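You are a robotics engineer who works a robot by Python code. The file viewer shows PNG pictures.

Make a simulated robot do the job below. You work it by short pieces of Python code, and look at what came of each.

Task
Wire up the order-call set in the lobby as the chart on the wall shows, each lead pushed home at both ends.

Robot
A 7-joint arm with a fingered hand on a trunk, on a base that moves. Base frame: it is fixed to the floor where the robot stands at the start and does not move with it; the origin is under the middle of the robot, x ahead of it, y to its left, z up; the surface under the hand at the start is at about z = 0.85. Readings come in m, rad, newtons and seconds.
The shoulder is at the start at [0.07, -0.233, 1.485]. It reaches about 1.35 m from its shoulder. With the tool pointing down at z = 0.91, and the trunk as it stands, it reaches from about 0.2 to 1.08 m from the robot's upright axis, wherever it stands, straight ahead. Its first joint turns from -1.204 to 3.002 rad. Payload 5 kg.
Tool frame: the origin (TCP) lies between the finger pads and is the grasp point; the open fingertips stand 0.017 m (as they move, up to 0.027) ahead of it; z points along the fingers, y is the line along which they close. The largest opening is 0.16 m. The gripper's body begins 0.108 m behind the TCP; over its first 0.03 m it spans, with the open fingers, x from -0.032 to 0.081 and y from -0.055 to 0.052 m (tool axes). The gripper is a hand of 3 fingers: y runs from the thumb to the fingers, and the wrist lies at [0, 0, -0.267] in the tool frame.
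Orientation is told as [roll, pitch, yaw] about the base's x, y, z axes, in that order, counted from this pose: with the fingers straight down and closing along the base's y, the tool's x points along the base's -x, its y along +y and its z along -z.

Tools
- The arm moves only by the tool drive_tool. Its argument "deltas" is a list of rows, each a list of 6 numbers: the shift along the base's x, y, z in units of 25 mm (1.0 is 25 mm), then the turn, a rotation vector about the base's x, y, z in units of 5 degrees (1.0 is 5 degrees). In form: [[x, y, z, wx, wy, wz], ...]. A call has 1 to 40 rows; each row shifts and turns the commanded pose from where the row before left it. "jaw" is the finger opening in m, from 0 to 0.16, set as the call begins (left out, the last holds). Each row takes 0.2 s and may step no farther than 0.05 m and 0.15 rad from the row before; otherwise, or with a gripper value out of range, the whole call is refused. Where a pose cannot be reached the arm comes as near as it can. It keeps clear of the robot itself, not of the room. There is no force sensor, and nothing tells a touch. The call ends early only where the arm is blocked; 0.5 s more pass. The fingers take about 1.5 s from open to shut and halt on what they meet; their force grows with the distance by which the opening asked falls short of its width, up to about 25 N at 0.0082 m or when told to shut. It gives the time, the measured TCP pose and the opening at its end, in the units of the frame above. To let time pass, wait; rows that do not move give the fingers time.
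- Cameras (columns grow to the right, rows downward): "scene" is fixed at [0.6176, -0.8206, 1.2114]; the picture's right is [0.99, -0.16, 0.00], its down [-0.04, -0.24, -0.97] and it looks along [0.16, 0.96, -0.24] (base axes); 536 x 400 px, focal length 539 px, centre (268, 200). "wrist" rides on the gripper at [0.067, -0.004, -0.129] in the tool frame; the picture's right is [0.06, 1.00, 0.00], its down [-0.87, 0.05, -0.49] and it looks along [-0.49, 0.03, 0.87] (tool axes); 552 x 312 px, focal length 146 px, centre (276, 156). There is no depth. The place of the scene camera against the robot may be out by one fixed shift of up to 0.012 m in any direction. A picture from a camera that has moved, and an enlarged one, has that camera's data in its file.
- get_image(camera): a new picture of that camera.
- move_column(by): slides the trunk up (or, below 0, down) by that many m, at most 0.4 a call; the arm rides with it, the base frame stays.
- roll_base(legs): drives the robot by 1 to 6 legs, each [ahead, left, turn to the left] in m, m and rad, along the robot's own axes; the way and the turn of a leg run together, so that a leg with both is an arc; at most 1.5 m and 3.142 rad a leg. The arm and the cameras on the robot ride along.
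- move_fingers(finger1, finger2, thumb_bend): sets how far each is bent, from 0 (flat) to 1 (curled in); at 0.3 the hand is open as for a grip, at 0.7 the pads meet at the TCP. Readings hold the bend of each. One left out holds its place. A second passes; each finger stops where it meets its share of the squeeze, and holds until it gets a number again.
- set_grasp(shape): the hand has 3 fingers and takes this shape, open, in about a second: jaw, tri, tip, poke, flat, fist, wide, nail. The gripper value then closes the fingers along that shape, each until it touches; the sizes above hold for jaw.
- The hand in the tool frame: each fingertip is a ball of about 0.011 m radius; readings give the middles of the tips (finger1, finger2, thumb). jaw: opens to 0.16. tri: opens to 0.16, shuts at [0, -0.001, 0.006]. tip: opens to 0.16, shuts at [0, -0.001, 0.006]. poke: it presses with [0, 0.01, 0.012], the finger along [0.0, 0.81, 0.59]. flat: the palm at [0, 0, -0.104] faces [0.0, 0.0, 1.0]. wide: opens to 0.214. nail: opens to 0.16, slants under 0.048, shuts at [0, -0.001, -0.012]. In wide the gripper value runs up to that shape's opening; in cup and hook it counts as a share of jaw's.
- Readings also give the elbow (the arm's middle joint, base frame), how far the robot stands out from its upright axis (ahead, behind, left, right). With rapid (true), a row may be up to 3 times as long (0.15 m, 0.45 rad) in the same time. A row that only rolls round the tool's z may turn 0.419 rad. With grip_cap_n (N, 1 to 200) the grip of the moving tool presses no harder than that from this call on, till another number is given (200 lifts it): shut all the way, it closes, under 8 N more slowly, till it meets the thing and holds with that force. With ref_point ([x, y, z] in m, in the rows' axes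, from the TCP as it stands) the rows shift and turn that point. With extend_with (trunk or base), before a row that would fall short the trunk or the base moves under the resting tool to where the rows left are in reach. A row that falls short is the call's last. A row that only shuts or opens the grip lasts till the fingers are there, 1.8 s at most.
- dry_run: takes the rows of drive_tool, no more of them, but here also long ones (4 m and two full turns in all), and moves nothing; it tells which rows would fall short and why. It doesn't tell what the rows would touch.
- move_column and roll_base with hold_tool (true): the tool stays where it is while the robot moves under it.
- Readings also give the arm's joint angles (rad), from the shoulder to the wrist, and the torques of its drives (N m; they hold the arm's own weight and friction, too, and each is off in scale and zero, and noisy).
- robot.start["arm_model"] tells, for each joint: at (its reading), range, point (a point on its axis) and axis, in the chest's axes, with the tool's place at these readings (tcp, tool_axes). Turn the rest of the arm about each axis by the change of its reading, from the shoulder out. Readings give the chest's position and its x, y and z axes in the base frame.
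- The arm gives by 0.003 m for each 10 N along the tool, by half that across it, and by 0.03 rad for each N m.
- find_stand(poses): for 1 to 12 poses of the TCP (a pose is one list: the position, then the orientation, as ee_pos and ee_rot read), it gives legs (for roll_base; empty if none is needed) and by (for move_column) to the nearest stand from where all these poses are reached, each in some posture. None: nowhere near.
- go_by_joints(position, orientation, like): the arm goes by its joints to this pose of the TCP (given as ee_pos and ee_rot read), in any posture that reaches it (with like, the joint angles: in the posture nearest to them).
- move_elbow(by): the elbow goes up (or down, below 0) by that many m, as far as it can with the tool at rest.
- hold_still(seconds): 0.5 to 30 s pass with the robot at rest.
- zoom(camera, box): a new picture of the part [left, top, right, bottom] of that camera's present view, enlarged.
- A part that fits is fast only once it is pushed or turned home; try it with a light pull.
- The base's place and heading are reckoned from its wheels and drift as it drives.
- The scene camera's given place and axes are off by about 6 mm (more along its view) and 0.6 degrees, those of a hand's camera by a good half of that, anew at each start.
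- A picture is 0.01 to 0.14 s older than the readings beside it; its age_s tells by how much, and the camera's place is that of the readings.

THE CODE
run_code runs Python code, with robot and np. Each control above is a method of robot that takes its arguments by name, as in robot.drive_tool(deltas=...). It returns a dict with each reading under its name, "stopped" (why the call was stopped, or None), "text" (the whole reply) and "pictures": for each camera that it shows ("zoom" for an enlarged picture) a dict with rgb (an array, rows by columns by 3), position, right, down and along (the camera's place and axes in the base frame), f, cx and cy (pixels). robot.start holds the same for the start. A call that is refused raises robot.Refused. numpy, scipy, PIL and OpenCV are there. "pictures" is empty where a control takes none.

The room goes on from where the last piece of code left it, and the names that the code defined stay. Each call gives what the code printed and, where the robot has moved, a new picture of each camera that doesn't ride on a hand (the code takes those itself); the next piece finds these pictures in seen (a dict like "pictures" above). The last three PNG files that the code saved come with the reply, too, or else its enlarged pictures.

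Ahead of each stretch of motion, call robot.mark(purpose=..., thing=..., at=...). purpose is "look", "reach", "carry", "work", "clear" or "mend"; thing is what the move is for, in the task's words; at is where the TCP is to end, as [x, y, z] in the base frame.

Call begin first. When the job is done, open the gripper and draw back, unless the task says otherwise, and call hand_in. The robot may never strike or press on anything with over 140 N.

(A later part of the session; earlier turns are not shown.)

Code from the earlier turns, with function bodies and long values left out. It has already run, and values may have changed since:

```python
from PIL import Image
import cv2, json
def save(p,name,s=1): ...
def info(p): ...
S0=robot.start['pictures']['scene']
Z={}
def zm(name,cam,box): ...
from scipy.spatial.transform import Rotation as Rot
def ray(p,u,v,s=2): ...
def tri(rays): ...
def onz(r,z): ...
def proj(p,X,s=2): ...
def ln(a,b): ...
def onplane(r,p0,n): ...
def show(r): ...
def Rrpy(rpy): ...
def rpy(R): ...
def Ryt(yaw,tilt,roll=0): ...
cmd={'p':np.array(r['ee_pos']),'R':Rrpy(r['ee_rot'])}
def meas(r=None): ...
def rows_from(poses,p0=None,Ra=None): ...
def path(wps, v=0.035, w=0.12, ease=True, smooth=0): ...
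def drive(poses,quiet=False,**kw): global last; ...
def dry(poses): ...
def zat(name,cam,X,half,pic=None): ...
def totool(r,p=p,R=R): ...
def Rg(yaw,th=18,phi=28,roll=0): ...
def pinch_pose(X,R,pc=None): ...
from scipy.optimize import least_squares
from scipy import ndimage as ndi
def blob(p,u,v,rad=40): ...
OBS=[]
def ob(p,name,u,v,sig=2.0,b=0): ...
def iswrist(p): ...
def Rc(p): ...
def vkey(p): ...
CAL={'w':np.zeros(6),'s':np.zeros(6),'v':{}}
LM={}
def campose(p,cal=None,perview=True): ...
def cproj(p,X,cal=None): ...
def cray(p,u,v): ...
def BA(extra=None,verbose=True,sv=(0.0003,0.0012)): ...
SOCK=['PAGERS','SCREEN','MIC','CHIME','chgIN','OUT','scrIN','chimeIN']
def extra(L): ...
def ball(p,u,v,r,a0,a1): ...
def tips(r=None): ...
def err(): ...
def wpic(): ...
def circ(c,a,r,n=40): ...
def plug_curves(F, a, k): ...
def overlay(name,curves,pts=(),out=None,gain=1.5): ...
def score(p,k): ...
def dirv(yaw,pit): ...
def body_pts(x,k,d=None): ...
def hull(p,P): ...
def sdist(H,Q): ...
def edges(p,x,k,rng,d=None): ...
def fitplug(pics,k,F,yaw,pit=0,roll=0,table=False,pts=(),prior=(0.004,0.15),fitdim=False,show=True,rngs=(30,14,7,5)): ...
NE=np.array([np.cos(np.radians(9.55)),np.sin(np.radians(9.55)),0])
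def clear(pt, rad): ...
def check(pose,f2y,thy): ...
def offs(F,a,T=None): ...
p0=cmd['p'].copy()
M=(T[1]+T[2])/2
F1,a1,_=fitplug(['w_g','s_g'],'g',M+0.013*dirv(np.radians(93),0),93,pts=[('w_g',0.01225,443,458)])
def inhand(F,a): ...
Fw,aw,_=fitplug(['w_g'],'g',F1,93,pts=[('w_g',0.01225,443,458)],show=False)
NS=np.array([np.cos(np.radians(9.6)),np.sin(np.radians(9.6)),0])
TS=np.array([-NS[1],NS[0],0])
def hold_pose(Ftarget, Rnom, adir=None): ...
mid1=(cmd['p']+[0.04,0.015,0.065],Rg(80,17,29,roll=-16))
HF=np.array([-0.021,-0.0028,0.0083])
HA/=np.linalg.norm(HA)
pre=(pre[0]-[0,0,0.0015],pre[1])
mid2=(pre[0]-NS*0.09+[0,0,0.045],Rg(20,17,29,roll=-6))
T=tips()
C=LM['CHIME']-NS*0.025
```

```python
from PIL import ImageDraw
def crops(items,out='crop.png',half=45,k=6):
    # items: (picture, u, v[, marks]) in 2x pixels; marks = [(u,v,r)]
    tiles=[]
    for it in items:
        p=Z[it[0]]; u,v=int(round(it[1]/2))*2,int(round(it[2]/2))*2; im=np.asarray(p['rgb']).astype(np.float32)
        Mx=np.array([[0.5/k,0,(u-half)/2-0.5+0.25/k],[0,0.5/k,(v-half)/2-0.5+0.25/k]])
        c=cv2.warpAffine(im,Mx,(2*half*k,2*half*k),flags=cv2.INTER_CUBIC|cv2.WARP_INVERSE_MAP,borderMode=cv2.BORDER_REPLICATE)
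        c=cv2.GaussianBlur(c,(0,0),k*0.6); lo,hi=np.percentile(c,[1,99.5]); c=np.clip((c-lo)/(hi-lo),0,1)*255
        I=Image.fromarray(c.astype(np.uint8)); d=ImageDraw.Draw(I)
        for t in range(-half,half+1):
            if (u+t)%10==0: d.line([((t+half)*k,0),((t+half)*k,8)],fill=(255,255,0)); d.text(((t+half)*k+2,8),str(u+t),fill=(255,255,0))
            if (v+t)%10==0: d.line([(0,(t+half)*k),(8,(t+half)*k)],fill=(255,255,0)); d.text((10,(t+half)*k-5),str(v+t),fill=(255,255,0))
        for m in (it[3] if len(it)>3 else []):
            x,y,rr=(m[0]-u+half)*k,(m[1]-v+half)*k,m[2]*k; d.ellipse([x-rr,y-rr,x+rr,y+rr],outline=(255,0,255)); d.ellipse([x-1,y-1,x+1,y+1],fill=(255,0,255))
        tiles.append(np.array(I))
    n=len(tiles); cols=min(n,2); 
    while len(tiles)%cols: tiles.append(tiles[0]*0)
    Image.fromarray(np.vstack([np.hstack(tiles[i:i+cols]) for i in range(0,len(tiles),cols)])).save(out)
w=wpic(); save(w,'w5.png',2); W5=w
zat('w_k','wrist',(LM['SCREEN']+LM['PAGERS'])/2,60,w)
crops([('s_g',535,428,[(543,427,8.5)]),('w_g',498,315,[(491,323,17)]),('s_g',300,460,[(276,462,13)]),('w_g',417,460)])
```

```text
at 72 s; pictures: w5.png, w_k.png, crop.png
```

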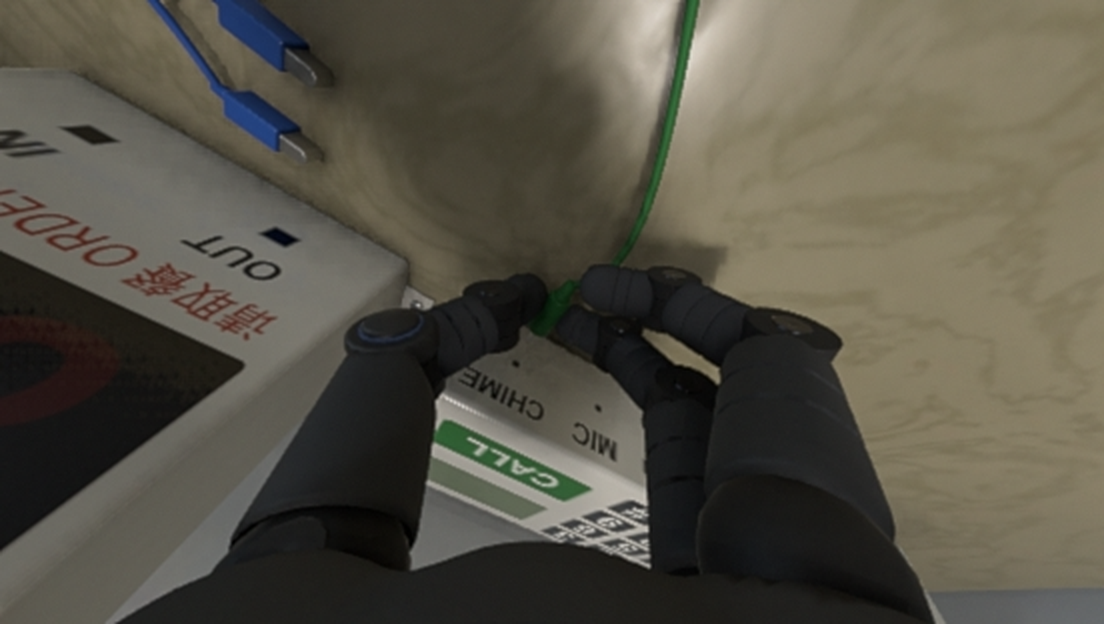

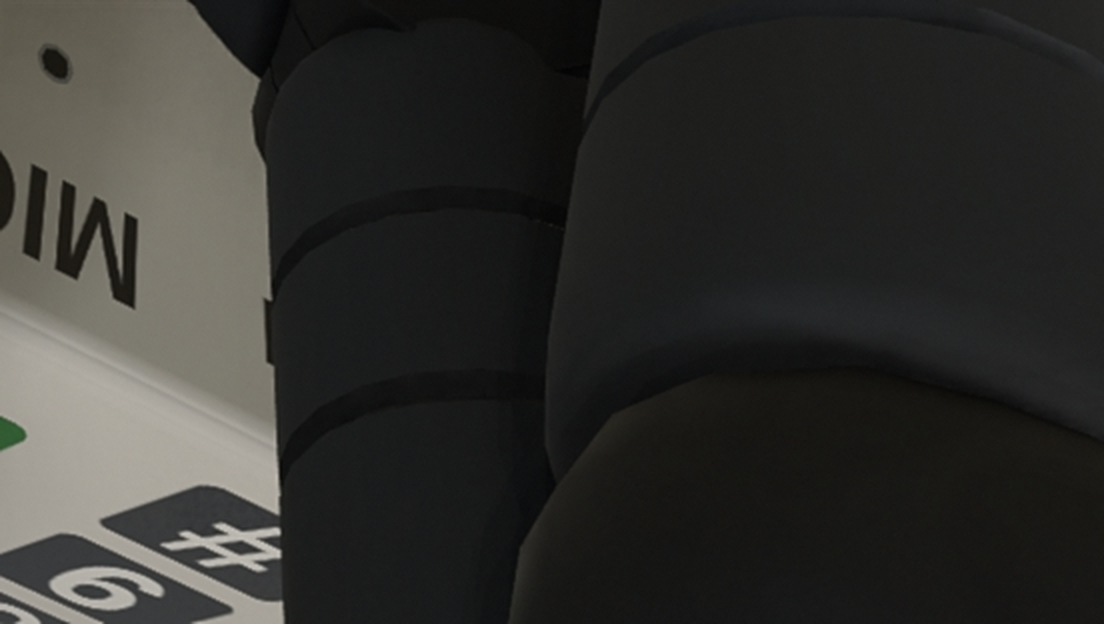

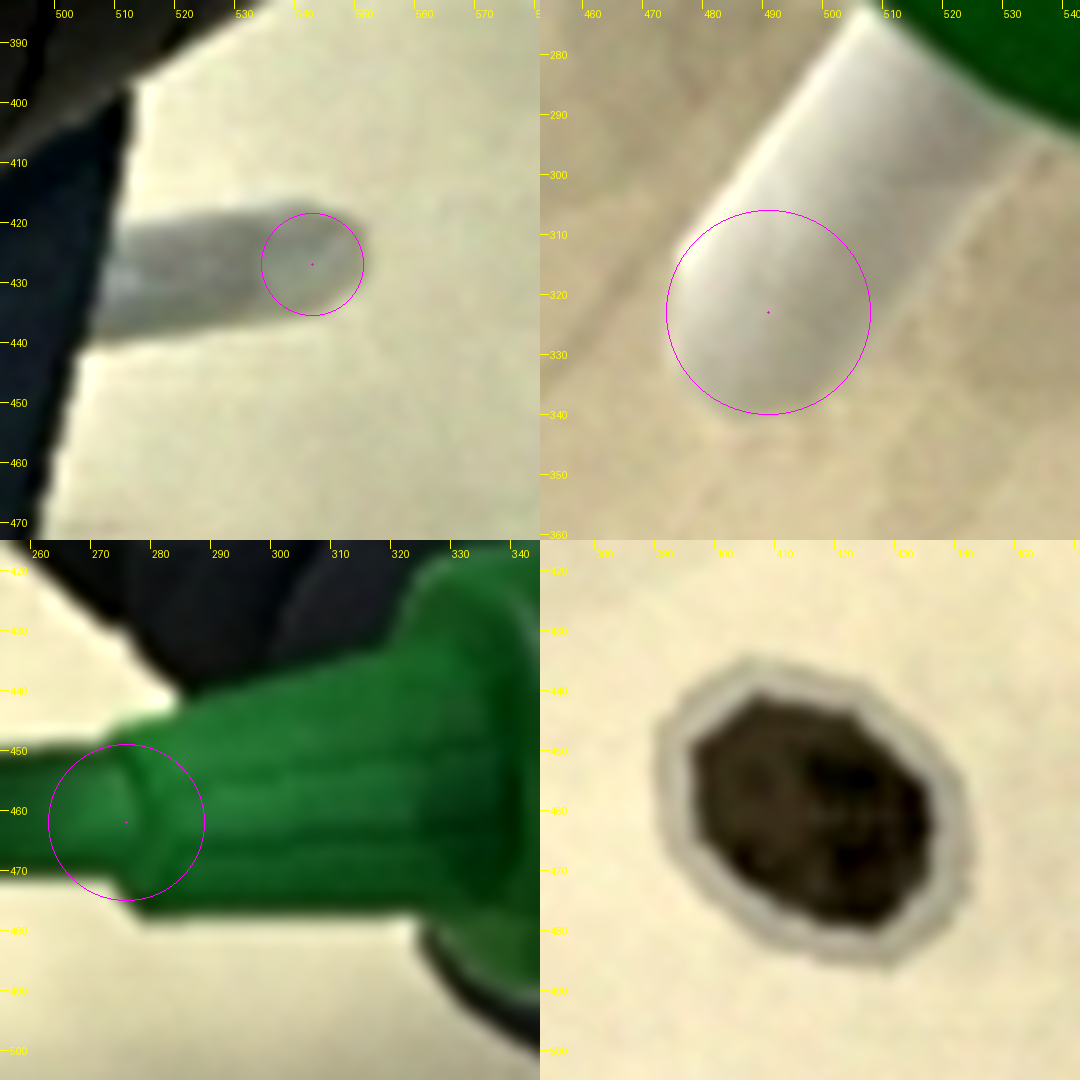

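```python
zm('w_out','wrist',[80,75,190,137]); zm('w_in','wrist',[0,35,110,97]); zm('w_b5','wrist',[70,0,200,90]); zm('w_gt','wrist',[235,122,327,174])
def sock(pic,name,sig=1.5,rad=None):
    p=Z[pic] if isinstance(pic,str) else pic; u,v=cproj(p,LM[name]); o,R=campose(p); s=2*p['f']/((LM[name]-o)@R[:,2])
    g=ndi.gaussian_filter(np.asarray(p['rgb']).astype(float).mean(2),max(s*0.0004,0.5)); rr=int(s*0.003/2)+1; x0,y0=int(u/2),int(v/2)
    sub=g[max(y0-rr,0):y0+rr+1,max(x0-rr,0):x0+rr+1]; iy,ix=np.unravel_index(sub.argmin(),sub.shape); u1,v1=2*(max(x0-rr,0)+ix+.5),2*(max(y0-rr,0)+iy+.5)
    big=name in('SCREEN','OUT','scrIN'); uv=blob(p,u1,v1,rad or s*(0.016 if big else 0.007)); uv=blob(p,*uv,rad or s*(0.012 if big else 0.006))
    OBS.append((p,name,float(uv[0]),float(uv[1]),sig)); print(name,'pred',round(u,1),round(v,1),'found',np.round(uv,1))
sock('w_g','CHIME',0.7); sock('w_k','MIC',1); sock('w_out','OUT',1.5); sock('w_in','scrIN',2.5); sock('s_g','CHIME',0.7)
save(Z['w_in'],'w_in.png',2); save(Z['w_b5'],'w_b5.png',2); save(Z['w_gt'],'w_gt.png',2)
```

```text
CHIME pred 415.2 447.0 found [416.7 460.6]
MIC pred 55.7 52.8 found [55.3 63.6]
OUT pred 595.4 425.8 found [603.2 438.1]
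scrIN pred 424.4 305.1 found [453.9 326.6]
CHIME pred 650.2 398.6 found [650.2 398.9]
at 72 s; pictures: w_in.png, w_b5.png, w_gt.png
```

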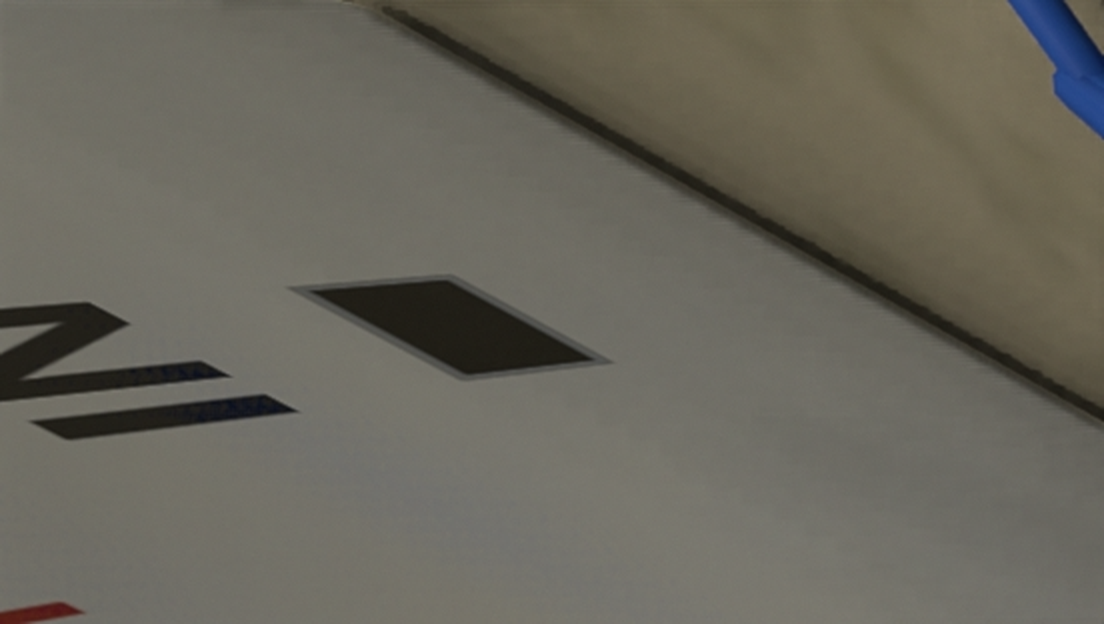

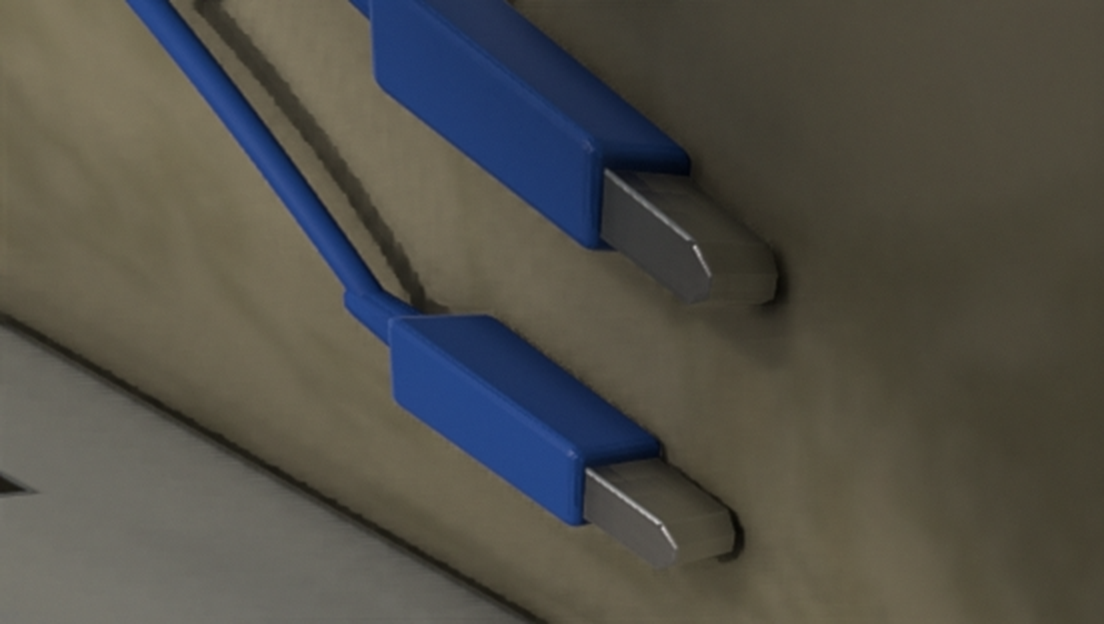

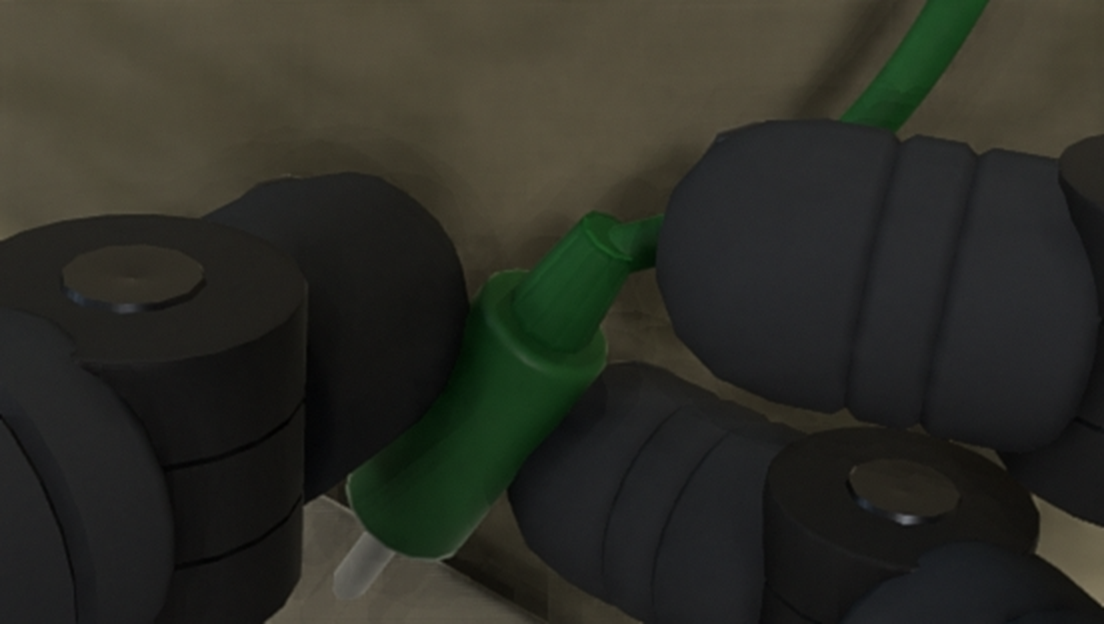

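```python
ob('s_g','t1',542,426.2,0.8); ob('w_g','t1',491,323.5,1.0); ob('s_g','e1',276.5,461.5,1.5); ob('w_gt','e1',610,236,2.0)
BA(extra,verbose=SOCK+['t1','e1'],sv=(0.0007,0.0015))
print('view',CAL['v'][vkey(Z['w_g'])]*1000)
def state(t,e,S):
    d=LM['CHIME']-LM['PAGERS']; n_=np.array([-d[1],d[0],0]); n_/=np.linalg.norm(n_)
    a=t-e; L=np.linalg.norm(a); a/=L; rel=t-S
    print('tip centre from socket: along %.2f left %.2f up %.2f mm; len %.1f; yaw err %.2f pitch %.2f; face yaw %.2f'%(rel@NS*1000,rel@TS*1000,rel[2]*1000,L*1000,np.degrees(np.arctan2(a@TS,a@NS)),np.degrees(np.arcsin(a[2])),np.degrees(np.arctan2(n_[1],n_[0]))))
    return rel,a
rel,aa=state(LM['t1'],LM['e1'],LM['CHIME'])
```

```text
cost 22.0 dof 75
wrist mm [ 2.46 -0.12  3.24] +- [0.57 0.67 0.88] deg [-0.08  0.03 -0.07] +- [0.09 0.12 0.14]
scene mm [  0.1   -5.61 -13.87] +- [2.59 1.03 2.22] deg [-0.06  0.11  0.21] +- [0.05 0.15 0.12]
CHIME      [0.9216 0.1583 0.8839] [0.73 0.76 0.92]
MIC        [0.911  0.2195 0.884 ] [0.78 0.8  0.92]
OUT        [0.9462 0.0163 0.8839] [0.74 0.88 0.94]
PAGERS     [0.89   0.3419 0.884 ] [0.98 0.92 0.92]
SCREEN     [0.9005 0.2807 0.884 ] [0.87 0.85 0.92]
chgIN      [0.8633 0.4971 0.8839] [1.34 1.25 0.99]
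chimeIN    [ 0.9891 -0.2336  0.884 ] [1.3  1.52 1.01]
e1         [0.8538 0.1433 0.8818] [0.61 0.69 0.88]
scrIN      [ 0.9616 -0.0722  0.8837] [0.85 1.04 0.98]
t1         [0.9012 0.1523 0.8822] [0.69 0.73 0.9 ]
view [ 0.1282 -0.326  -0.2542  0.5321 -0.2955 -1.2509]
tip centre from socket: along -21.10 left -2.50 up -1.72 mm; len 48.2; yaw err 1.11 pitch 0.49; face yaw 9.78
at 72 s; pictures: none, as the robot has not moved
```

```python
NS=dirv(np.radians(9.7),0); TS=np.array([-NS[1],NS[0],0]); UP=np.array([0,0,1.])
def nudge(d,tip=None,a=None,steps=1,adir=None,**kw):
    d=(NS*d[0]+TS*d[1]+UP*d[2])/1000; p,R=cmd['p'].copy(),cmd['R'].copy(); rv=np.zeros(3)
    if a is not None: rv=np.cross(a,NS if adir is None else adir)
    arm=np.zeros(3) if tip is None else tip-meas()[0]; out=[]
    for f in np.linspace(0,1,steps+1)[1:]:
        dR=Rot.from_rotvec(rv*f).as_matrix(); out.append((p+d*f+arm-dR@arm,dR@R))
    return drive(out,quiet=True,**kw)
def look(name,half=45,tag=''):
    S=LM[name]; zat('s'+tag,'scene',S-NS*0.02,half,S0); zat('w'+tag,'wrist',S-NS*0.02,46)
robot.mark(purpose='work',thing='green lead',at=[0.902,0.150,0.890])
r=nudge([16.5,2.5,1.7],LM['t1'],aa,steps=3); show(r)
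look('CHIME')
t=LM['CHIME']-NS*0.0046
crops([('s',*cproj(Z['s'],t)),('w',*cproj(Z['w'],t))],half=50,k=5); print(cproj(Z['s'],t),cproj(Z['w'],t))
```

```text
err mm [-0.4  0.2  2.4] deg [ 0.24 -0.28 -0.08]
stopped None; clock 72.8; ee_pos [0.8833, 0.1477, 0.8906]; ee_rot [-0.189, -0.16, 0.644]; finger_gap 0.0266; shape fingers; bend [0.69, 0.68, 0.7]; fingertips [[0.0154, 0.0238, -0.0117], [-0.0148, 0.0149, 0.0066], [0.0002, -0.0105, 0.0058]]; joint angles [1.442, -0.012, -1.916, 1.15, -1.166, -0.229, 0.553]; joint torques [60.14, -1.43, 14.6, -0.07, 0.66, -0.86, 0.22]; elbow [0.6271, -0.1912, 1.3967]; trunk travel left (down, up) [-0.875, 0.065]; 
[598.0034 408.8098] [450.424  409.3699]
at 73 s; pictures: scene, s.png, w.png, crop.png
```

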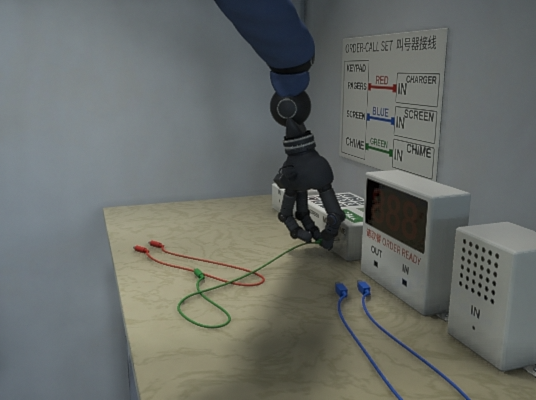

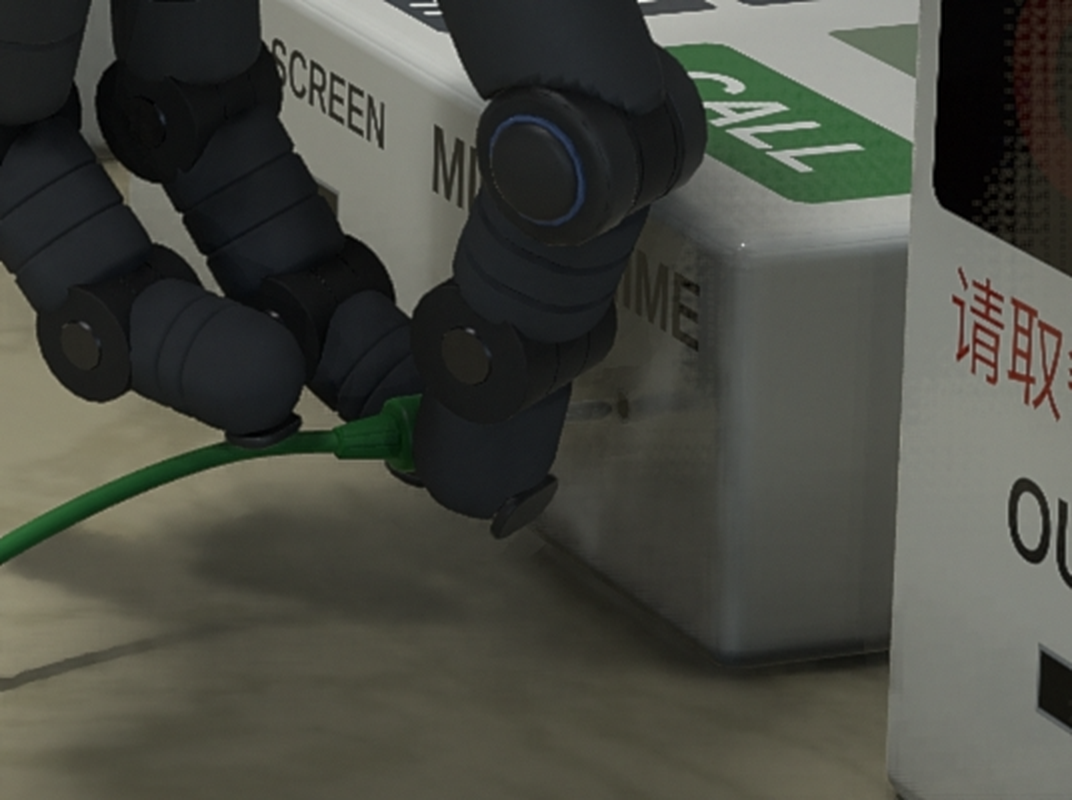

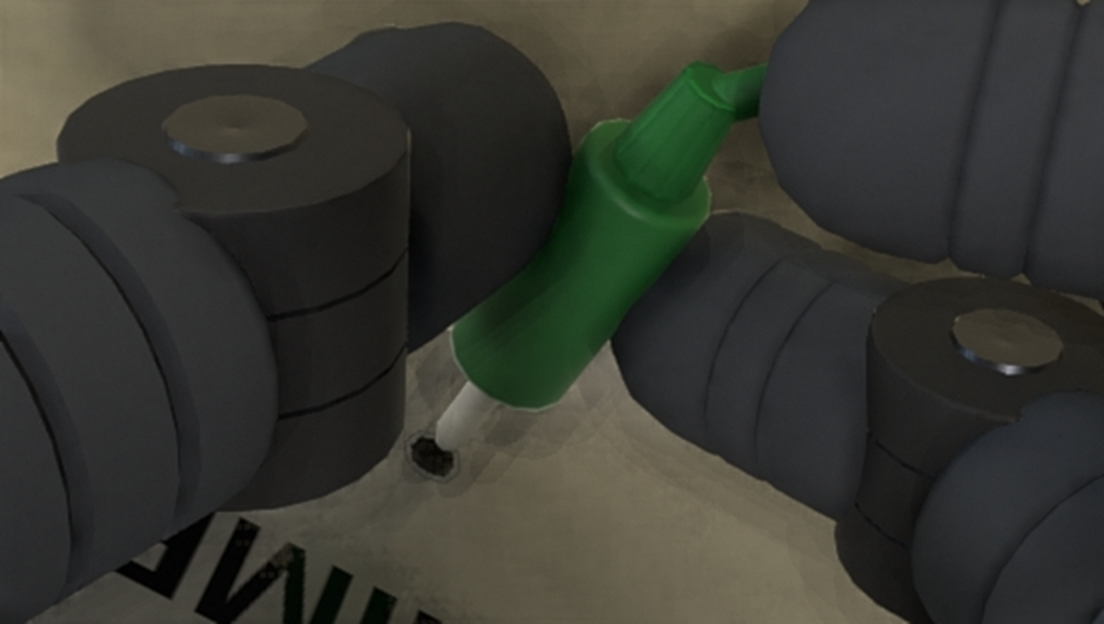

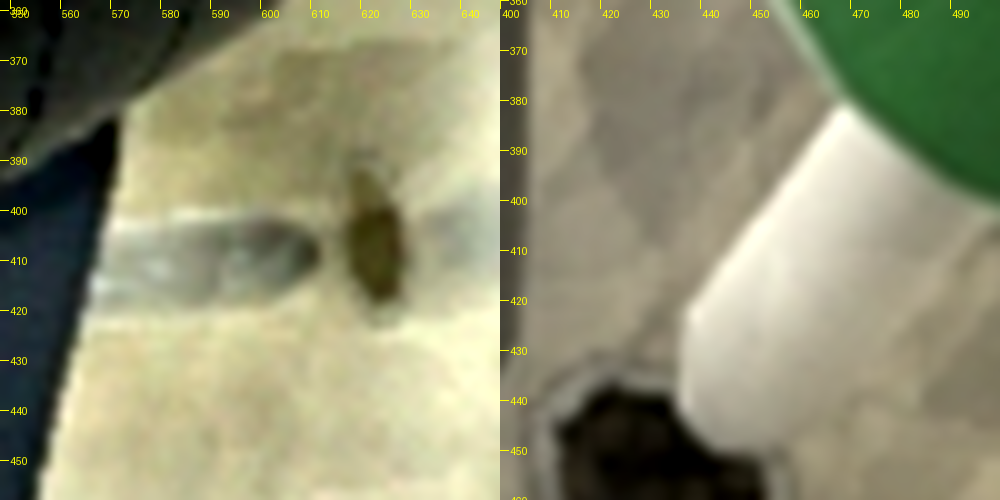

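```python
def relsolve(name,obs):
    # obs: (picture, socket u,v or None, tip u,v)
    S=LM[name]; B=np.column_stack([NS,TS,UP])
    def f(x): return np.concatenate([cproj(Z[p],S+B@x/1000)-cproj(Z[p],S)-(np.array(t)-(cproj(Z[p],S) if s is None else np.array(s))) for p,s,t in obs])
    so=least_squares(f,[-4,0,0.]); print('along,left,up mm',np.round(so.x,2),'res px',np.round(so.fun,1)); return so.x
print(cproj(Z['s'],LM['CHIME']),cproj(Z['w'],LM['CHIME']))
crops([('s',610,408,[(601.5,409.3,10),(*cproj(Z['s'],LM['CHIME']),12)]),('w',442,446,[(452.5,433,17),(432,457,25)])],half=50,k=5)
x=relsolve('CHIME',[('s',None,(601.5,409.3)),('w',(432,457),(452.5,433))])
```

```text
[622.794  405.9453] [430.25   436.5736]
along,left,up mm [-3.88  0.28 -0.32] res px [-0.4  0.4 -0.2  0.3]
at 73 s; pictures: crop.png
```

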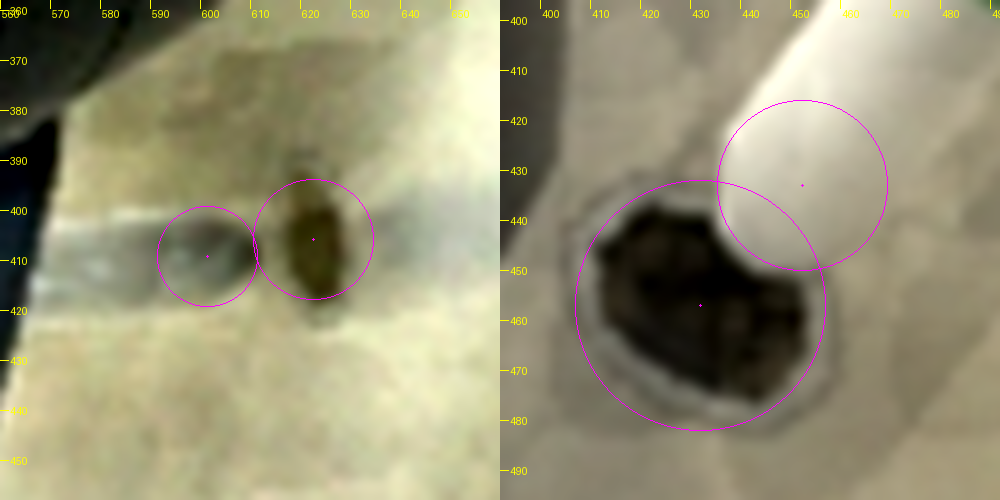

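```python
p0=cmd['p'].copy(); d=lambda a,l=0,u=0:(NS*a+TS*l+UP*u)/1000
r=drive([(p0+d(a,-0.25,0.3),cmd['R']) for a in (1.5,3.5,6,8)]); T=tips(); print((T-LM['CHIME'])@NS*1000)
look('CHIME')
```

```text
stopped None; clock 73.9; ee_pos [0.8904, 0.1488, 0.8896]; ee_rot [-0.187, -0.157, 0.645]; finger_gap 0.0265; shape fingers; bend [0.69, 0.68, 0.7]; fingertips [[0.0154, 0.0238, -0.0117], [-0.0148, 0.0149, 0.0066], [0.0002, -0.0105, 0.0058]]; joint angles [1.44, -0.021, -1.916, 1.122, -1.162, -0.218, 0.536]; joint torques [63.12, -0.66, 15.46, -3.33, 1.08, -1.03, 0.03]; elbow [0.626, -0.1867, 1.3977]; trunk travel left (down, up) [-0.875, 0.065]; 
err mm [-1.3  0.2  1.1] deg [ 0.23 -0.07 -0.  ]
[-58.5488 -24.1998 -26.7747]
at 74 s; pictures: scene, s.png, w.png
```

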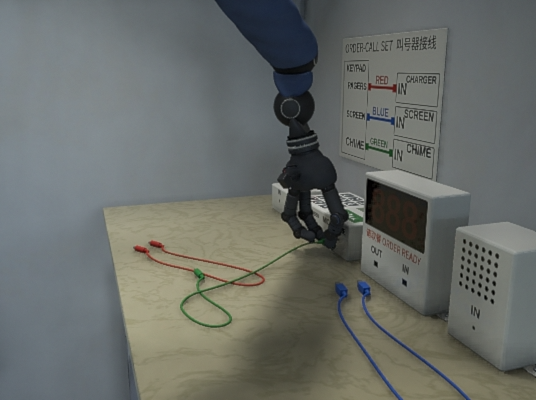

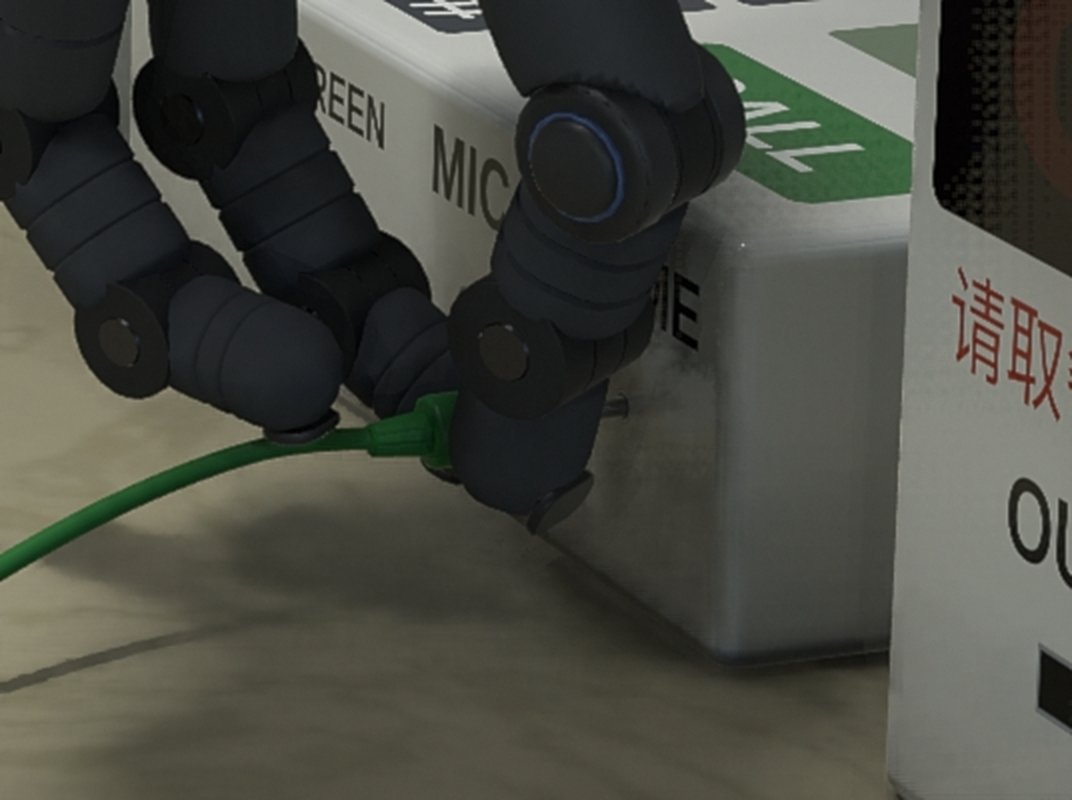

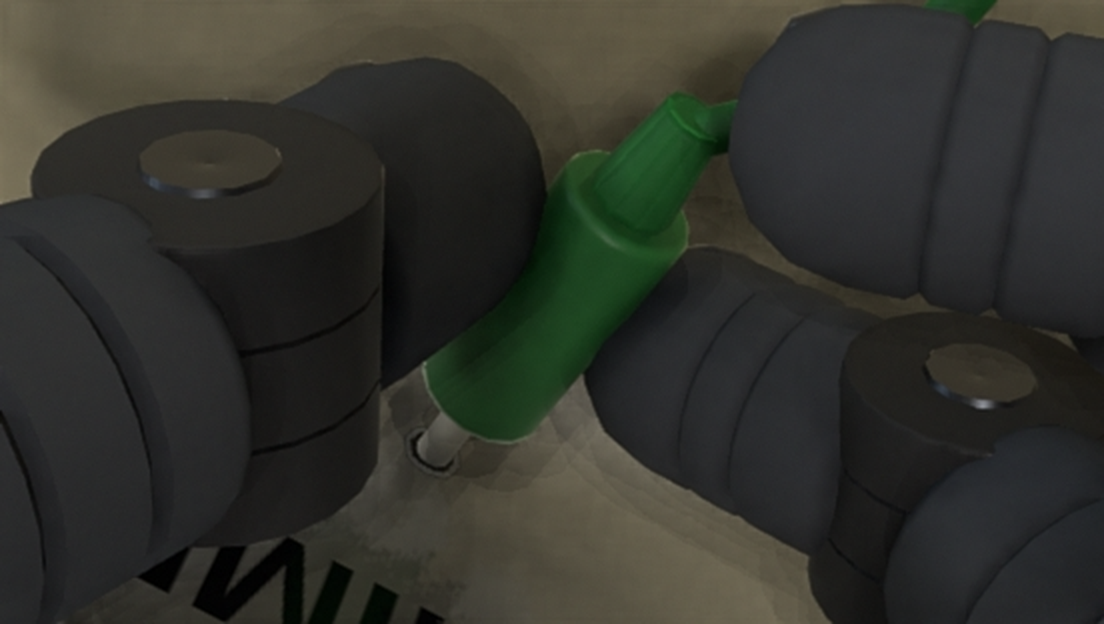

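```python
r=robot.move_fingers(finger2=0.695,thumb_bend=0.72); last=r; show(r)
p0=cmd['p'].copy()
r=drive([(p0+d(a),cmd['R']) for a in (2,4.5,7,9.5,11,12)]); T=tips(); print((T-LM['CHIME'])@NS*1000)
look('CHIME')
```

```text
stopped None; clock 75.2; ee_pos [0.8904, 0.1481, 0.8919]; ee_rot [-0.187, -0.16, 0.647]; finger_gap 0.0254; shape fingers; bend [0.69, 0.66, 0.7]; fingertips [[0.0154, 0.0238, -0.0117], [-0.0151, 0.0171, 0.0081], [-0.0004, -0.0099, 0.005]]; joint angles [1.44, -0.019, -1.916, 1.122, -1.162, -0.22, 0.536]; joint torques [62.97, -0.9, 15.87, -0.17, 0.82, -0.76, 0.24]; elbow [0.6221, -0.1877, 1.4004]; trunk travel left (down, up) [-0.875, 0.065]; 
stopped None; clock 77.2; ee_pos [0.9011, 0.1501, 0.8896]; ee_rot [-0.187, -0.161, 0.643]; finger_gap 0.0263; shape fingers; bend [0.69, 0.68, 0.69]; fingertips [[0.0157, 0.0232, -0.0126], [-0.0152, 0.0138, 0.0066], [-0.0011, -0.012, 0.0039]]; joint angles [1.436, -0.033, -1.918, 1.08, -1.157, -0.208, 0.511]; joint torques [67.17, 3.24, 16.15, -3.68, 1.95, -2.45, 0.21]; elbow [0.6247, -0.1771, 1.395]; trunk travel left (down, up) [-0.875, 0.065]; 
err mm [-2.4 -0.6  1.1] deg [ 0.37 -0.26 -0.11]
[-47.9813 -12.5558 -14.6682]
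at 77 s; pictures: scene, s.png, w.png
```

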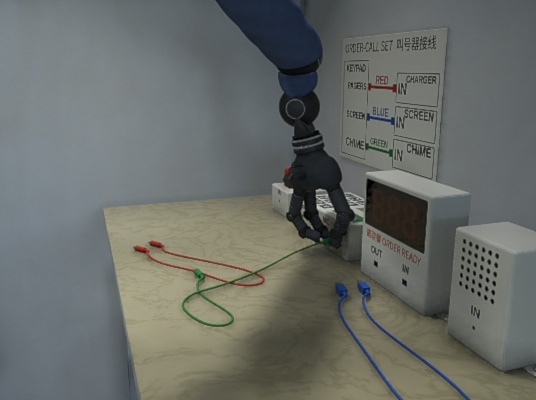

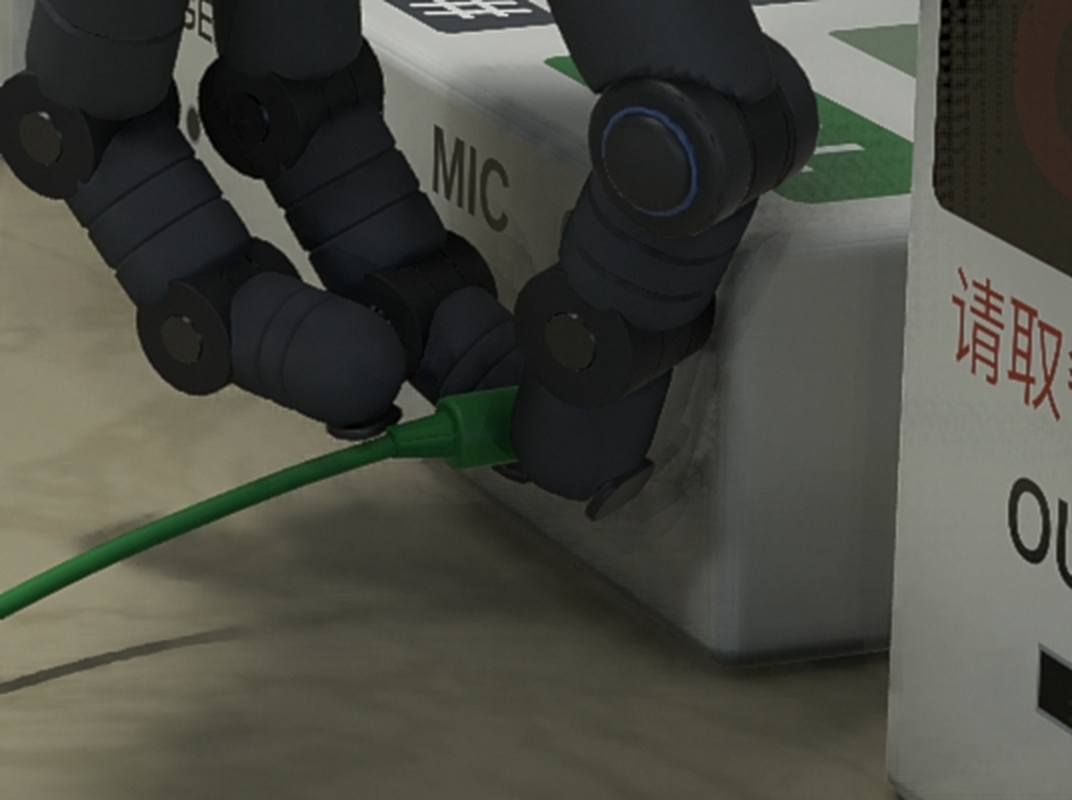

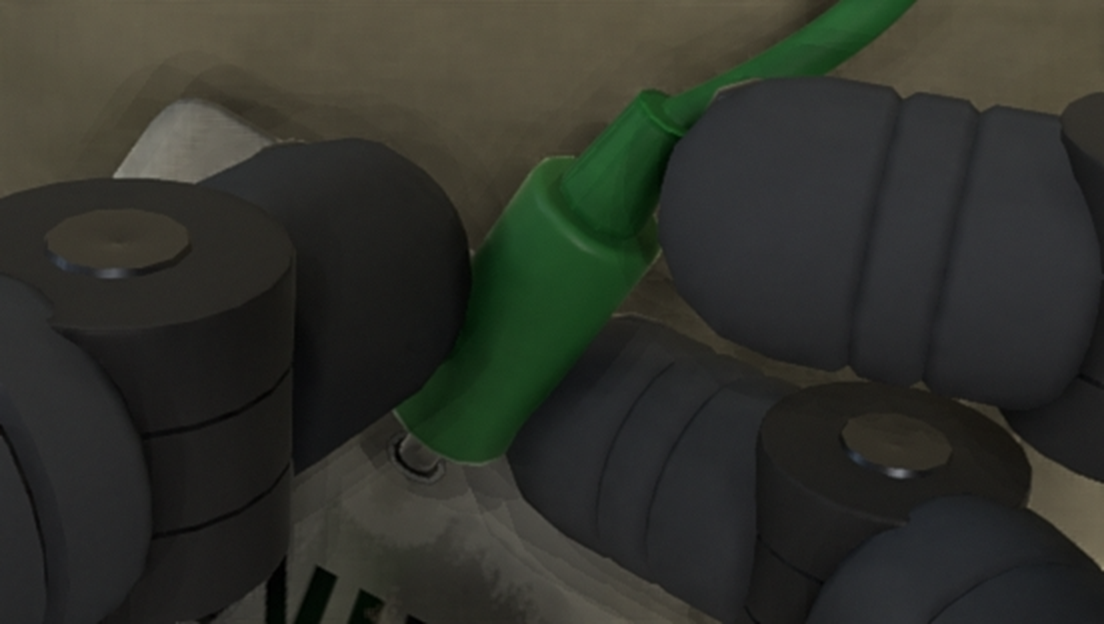

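```python
robot.mark(purpose='work',thing='green lead',at=[0.884,0.147,0.890])
r=robot.move_fingers(finger2=0.655,thumb_bend=0.675); last=r; show(r)
p0=cmd['p'].copy(); Ra=cmd['R'].copy(); arm=Ra@np.array([-0.0075,0.002,0.005])
def turned(p,R,arm,rv):
    dR=Rot.from_rotvec(np.radians(rv)).as_matrix(); return p+arm-dR@arm,dR@R
r=drive([turned(p0+d(-27.5*f),Ra,arm,UP*7*f) for f in (0.15,0.45,0.8,1)]); T=tips(); print((T-LM['CHIME'])@np.column_stack([NS,TS,UP])*1000)
look('CHIME')
```

```text
stopped None; clock 78.5; ee_pos [0.9032, 0.1481, 0.8916]; ee_rot [-0.194, -0.166, 0.636]; finger_gap 0.0264; shape fingers; bend [0.69, 0.65, 0.7]; fingertips [[0.0147, 0.0244, -0.0128], [-0.0153, 0.0202, 0.0068], [-0.0003, -0.0111, 0.0067]]; joint angles [1.436, -0.031, -1.918, 1.084, -1.155, -0.216, 0.522]; joint torques [62.52, -3.95, 15.39, -3.14, 2.1, -1.34, -0.14]; elbow [0.6217, -0.1809, 1.3977]; trunk travel left (down, up) [-0.875, 0.065]; 
stopped None; clock 79.6; ee_pos [0.8773, 0.1443, 0.8898]; ee_rot [-0.184, -0.158, 0.763]; finger_gap 0.0326; shape fingers; bend [0.69, 0.65, 0.67]; fingertips [[0.0148, 0.0235, -0.0122], [-0.0153, 0.0202, 0.0068], [0.0001, -0.0176, 0.0054]]; joint angles [1.449, 0.016, -1.927, 1.197, -1.133, -0.227, 0.45]; joint torques [59.74, -0.41, 16.31, -1.57, 0.7, -0.48, 0.0]; elbow [0.6264, -0.2055, 1.3991]; trunk travel left (down, up) [-0.875, 0.065]; 
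err mm [ 0.2 -1.   1.3] deg [ 0.4   0.03 -0.21]
[[-73.3009   5.8151  11.1225]
 [-42.5455  18.4649  -1.9918]
 [-35.5863 -21.3633   3.7742]]
at 80 s; pictures: scene, s.png, w.png
```

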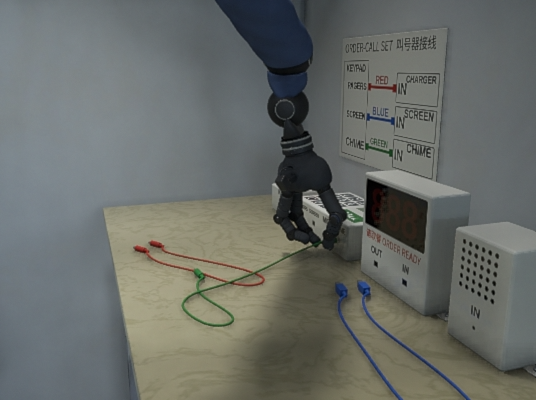

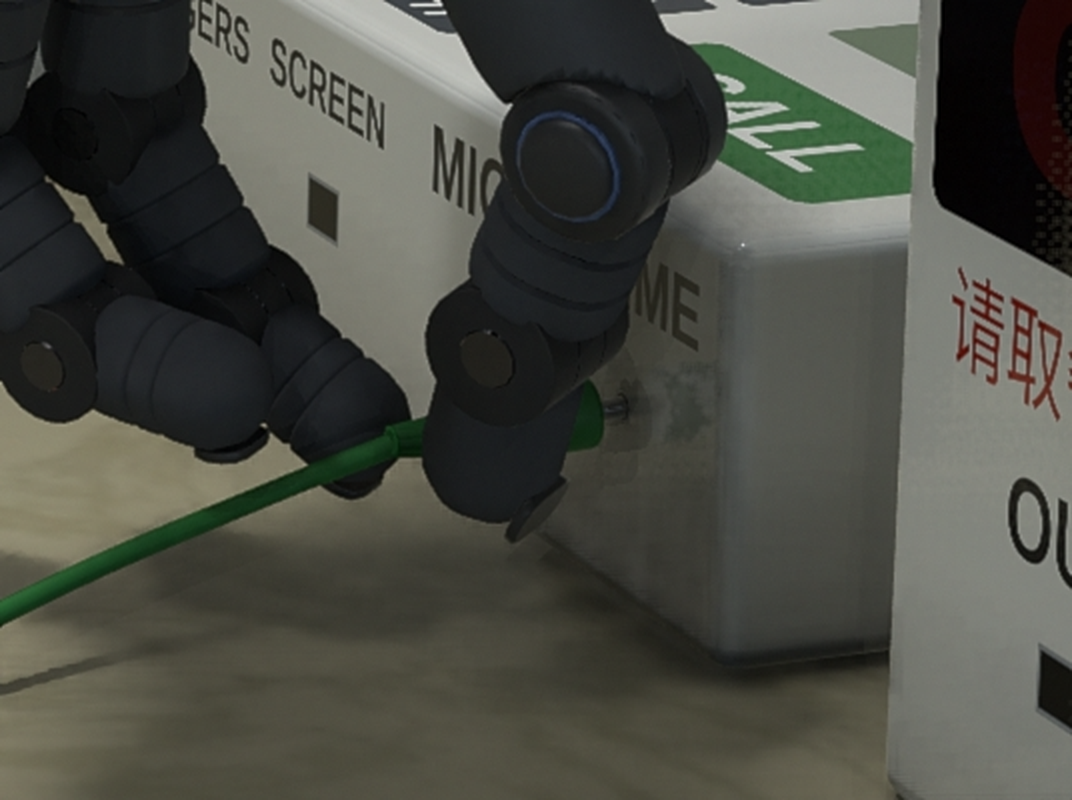

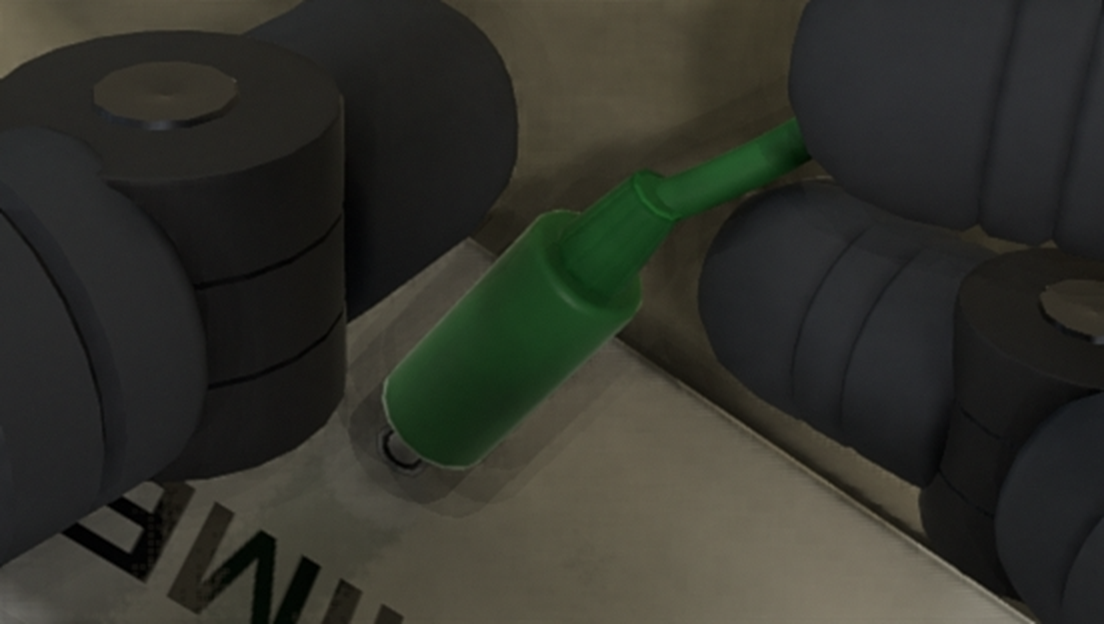

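```python
r=drive([turned(cmd['p']+d(-0.5,1.2,-1.0),cmd['R'],arm,UP*2)],quiet=True)
r=robot.move_fingers(finger2=0.715,thumb_bend=0.73); last=r; show(r); BM=np.column_stack([NS,TS,UP]); print((tips()-LM['CHIME'])@BM*1000)
look('CHIME',tag='0')
p0=cmd['p'].copy()
r=drive([(p0+d(a),cmd['R']) for a in (2,4.5,7,9,10.5)]); print((tips()-LM['CHIME'])@BM*1000)
look('CHIME')
```

```text
err mm [ 1.  -1.8  1.6] deg [-0.05  0.32 -0.11]
stopped None; clock 81.5; ee_pos [0.8774, 0.1448, 0.8892]; ee_rot [-0.186, -0.149, 0.8]; finger_gap 0.0215; shape fingers; bend [0.69, 0.69, 0.73]; fingertips [[0.0148, 0.0235, -0.0122], [-0.0145, 0.0122, 0.0058], [-0.0003, -0.0062, 0.0026]]; joint angles [1.452, 0.012, -1.932, 1.196, -1.127, -0.218, 0.415]; joint torques [61.23, -0.52, 15.1, -1.77, 0.79, -0.58, 0.49]; elbow [0.6275, -0.2045, 1.4048]; trunk travel left (down, up) [-0.875, 0.065]; 
[[-73.5129   5.3185  10.6146]
 [-39.7299  12.1143  -0.4628]
 [-41.5414 -10.8659   3.9042]]
stopped None; clock 83.0; ee_pos [0.8811, 0.1459, 0.8902]; ee_rot [-0.187, -0.146, 0.805]; finger_gap 0.0205; shape fingers; bend [0.69, 0.69, 0.73]; fingertips [[0.0148, 0.0235, -0.0122], [-0.0148, 0.0128, 0.0062], [-0.0003, -0.0062, 0.0026]]; joint angles [1.449, 0.002, -1.932, 1.164, -1.127, -0.202, 0.393]; joint torques [70.15, 1.07, 17.41, -7.35, 4.24, -3.9, 0.26]; elbow [0.6273, -0.1988, 1.4053]; trunk travel left (down, up) [-0.875, 0.065]; 
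err mm [-5.9 -2.1  2.7] deg [-0.21  0.4   0.17]
[[-69.7245   5.6587  11.6368]
 [-36.0033  13.2241   0.0243]
 [-37.6871 -10.3876   4.9092]]
at 83 s; pictures: scene, w0.png, s.png, w.png
```

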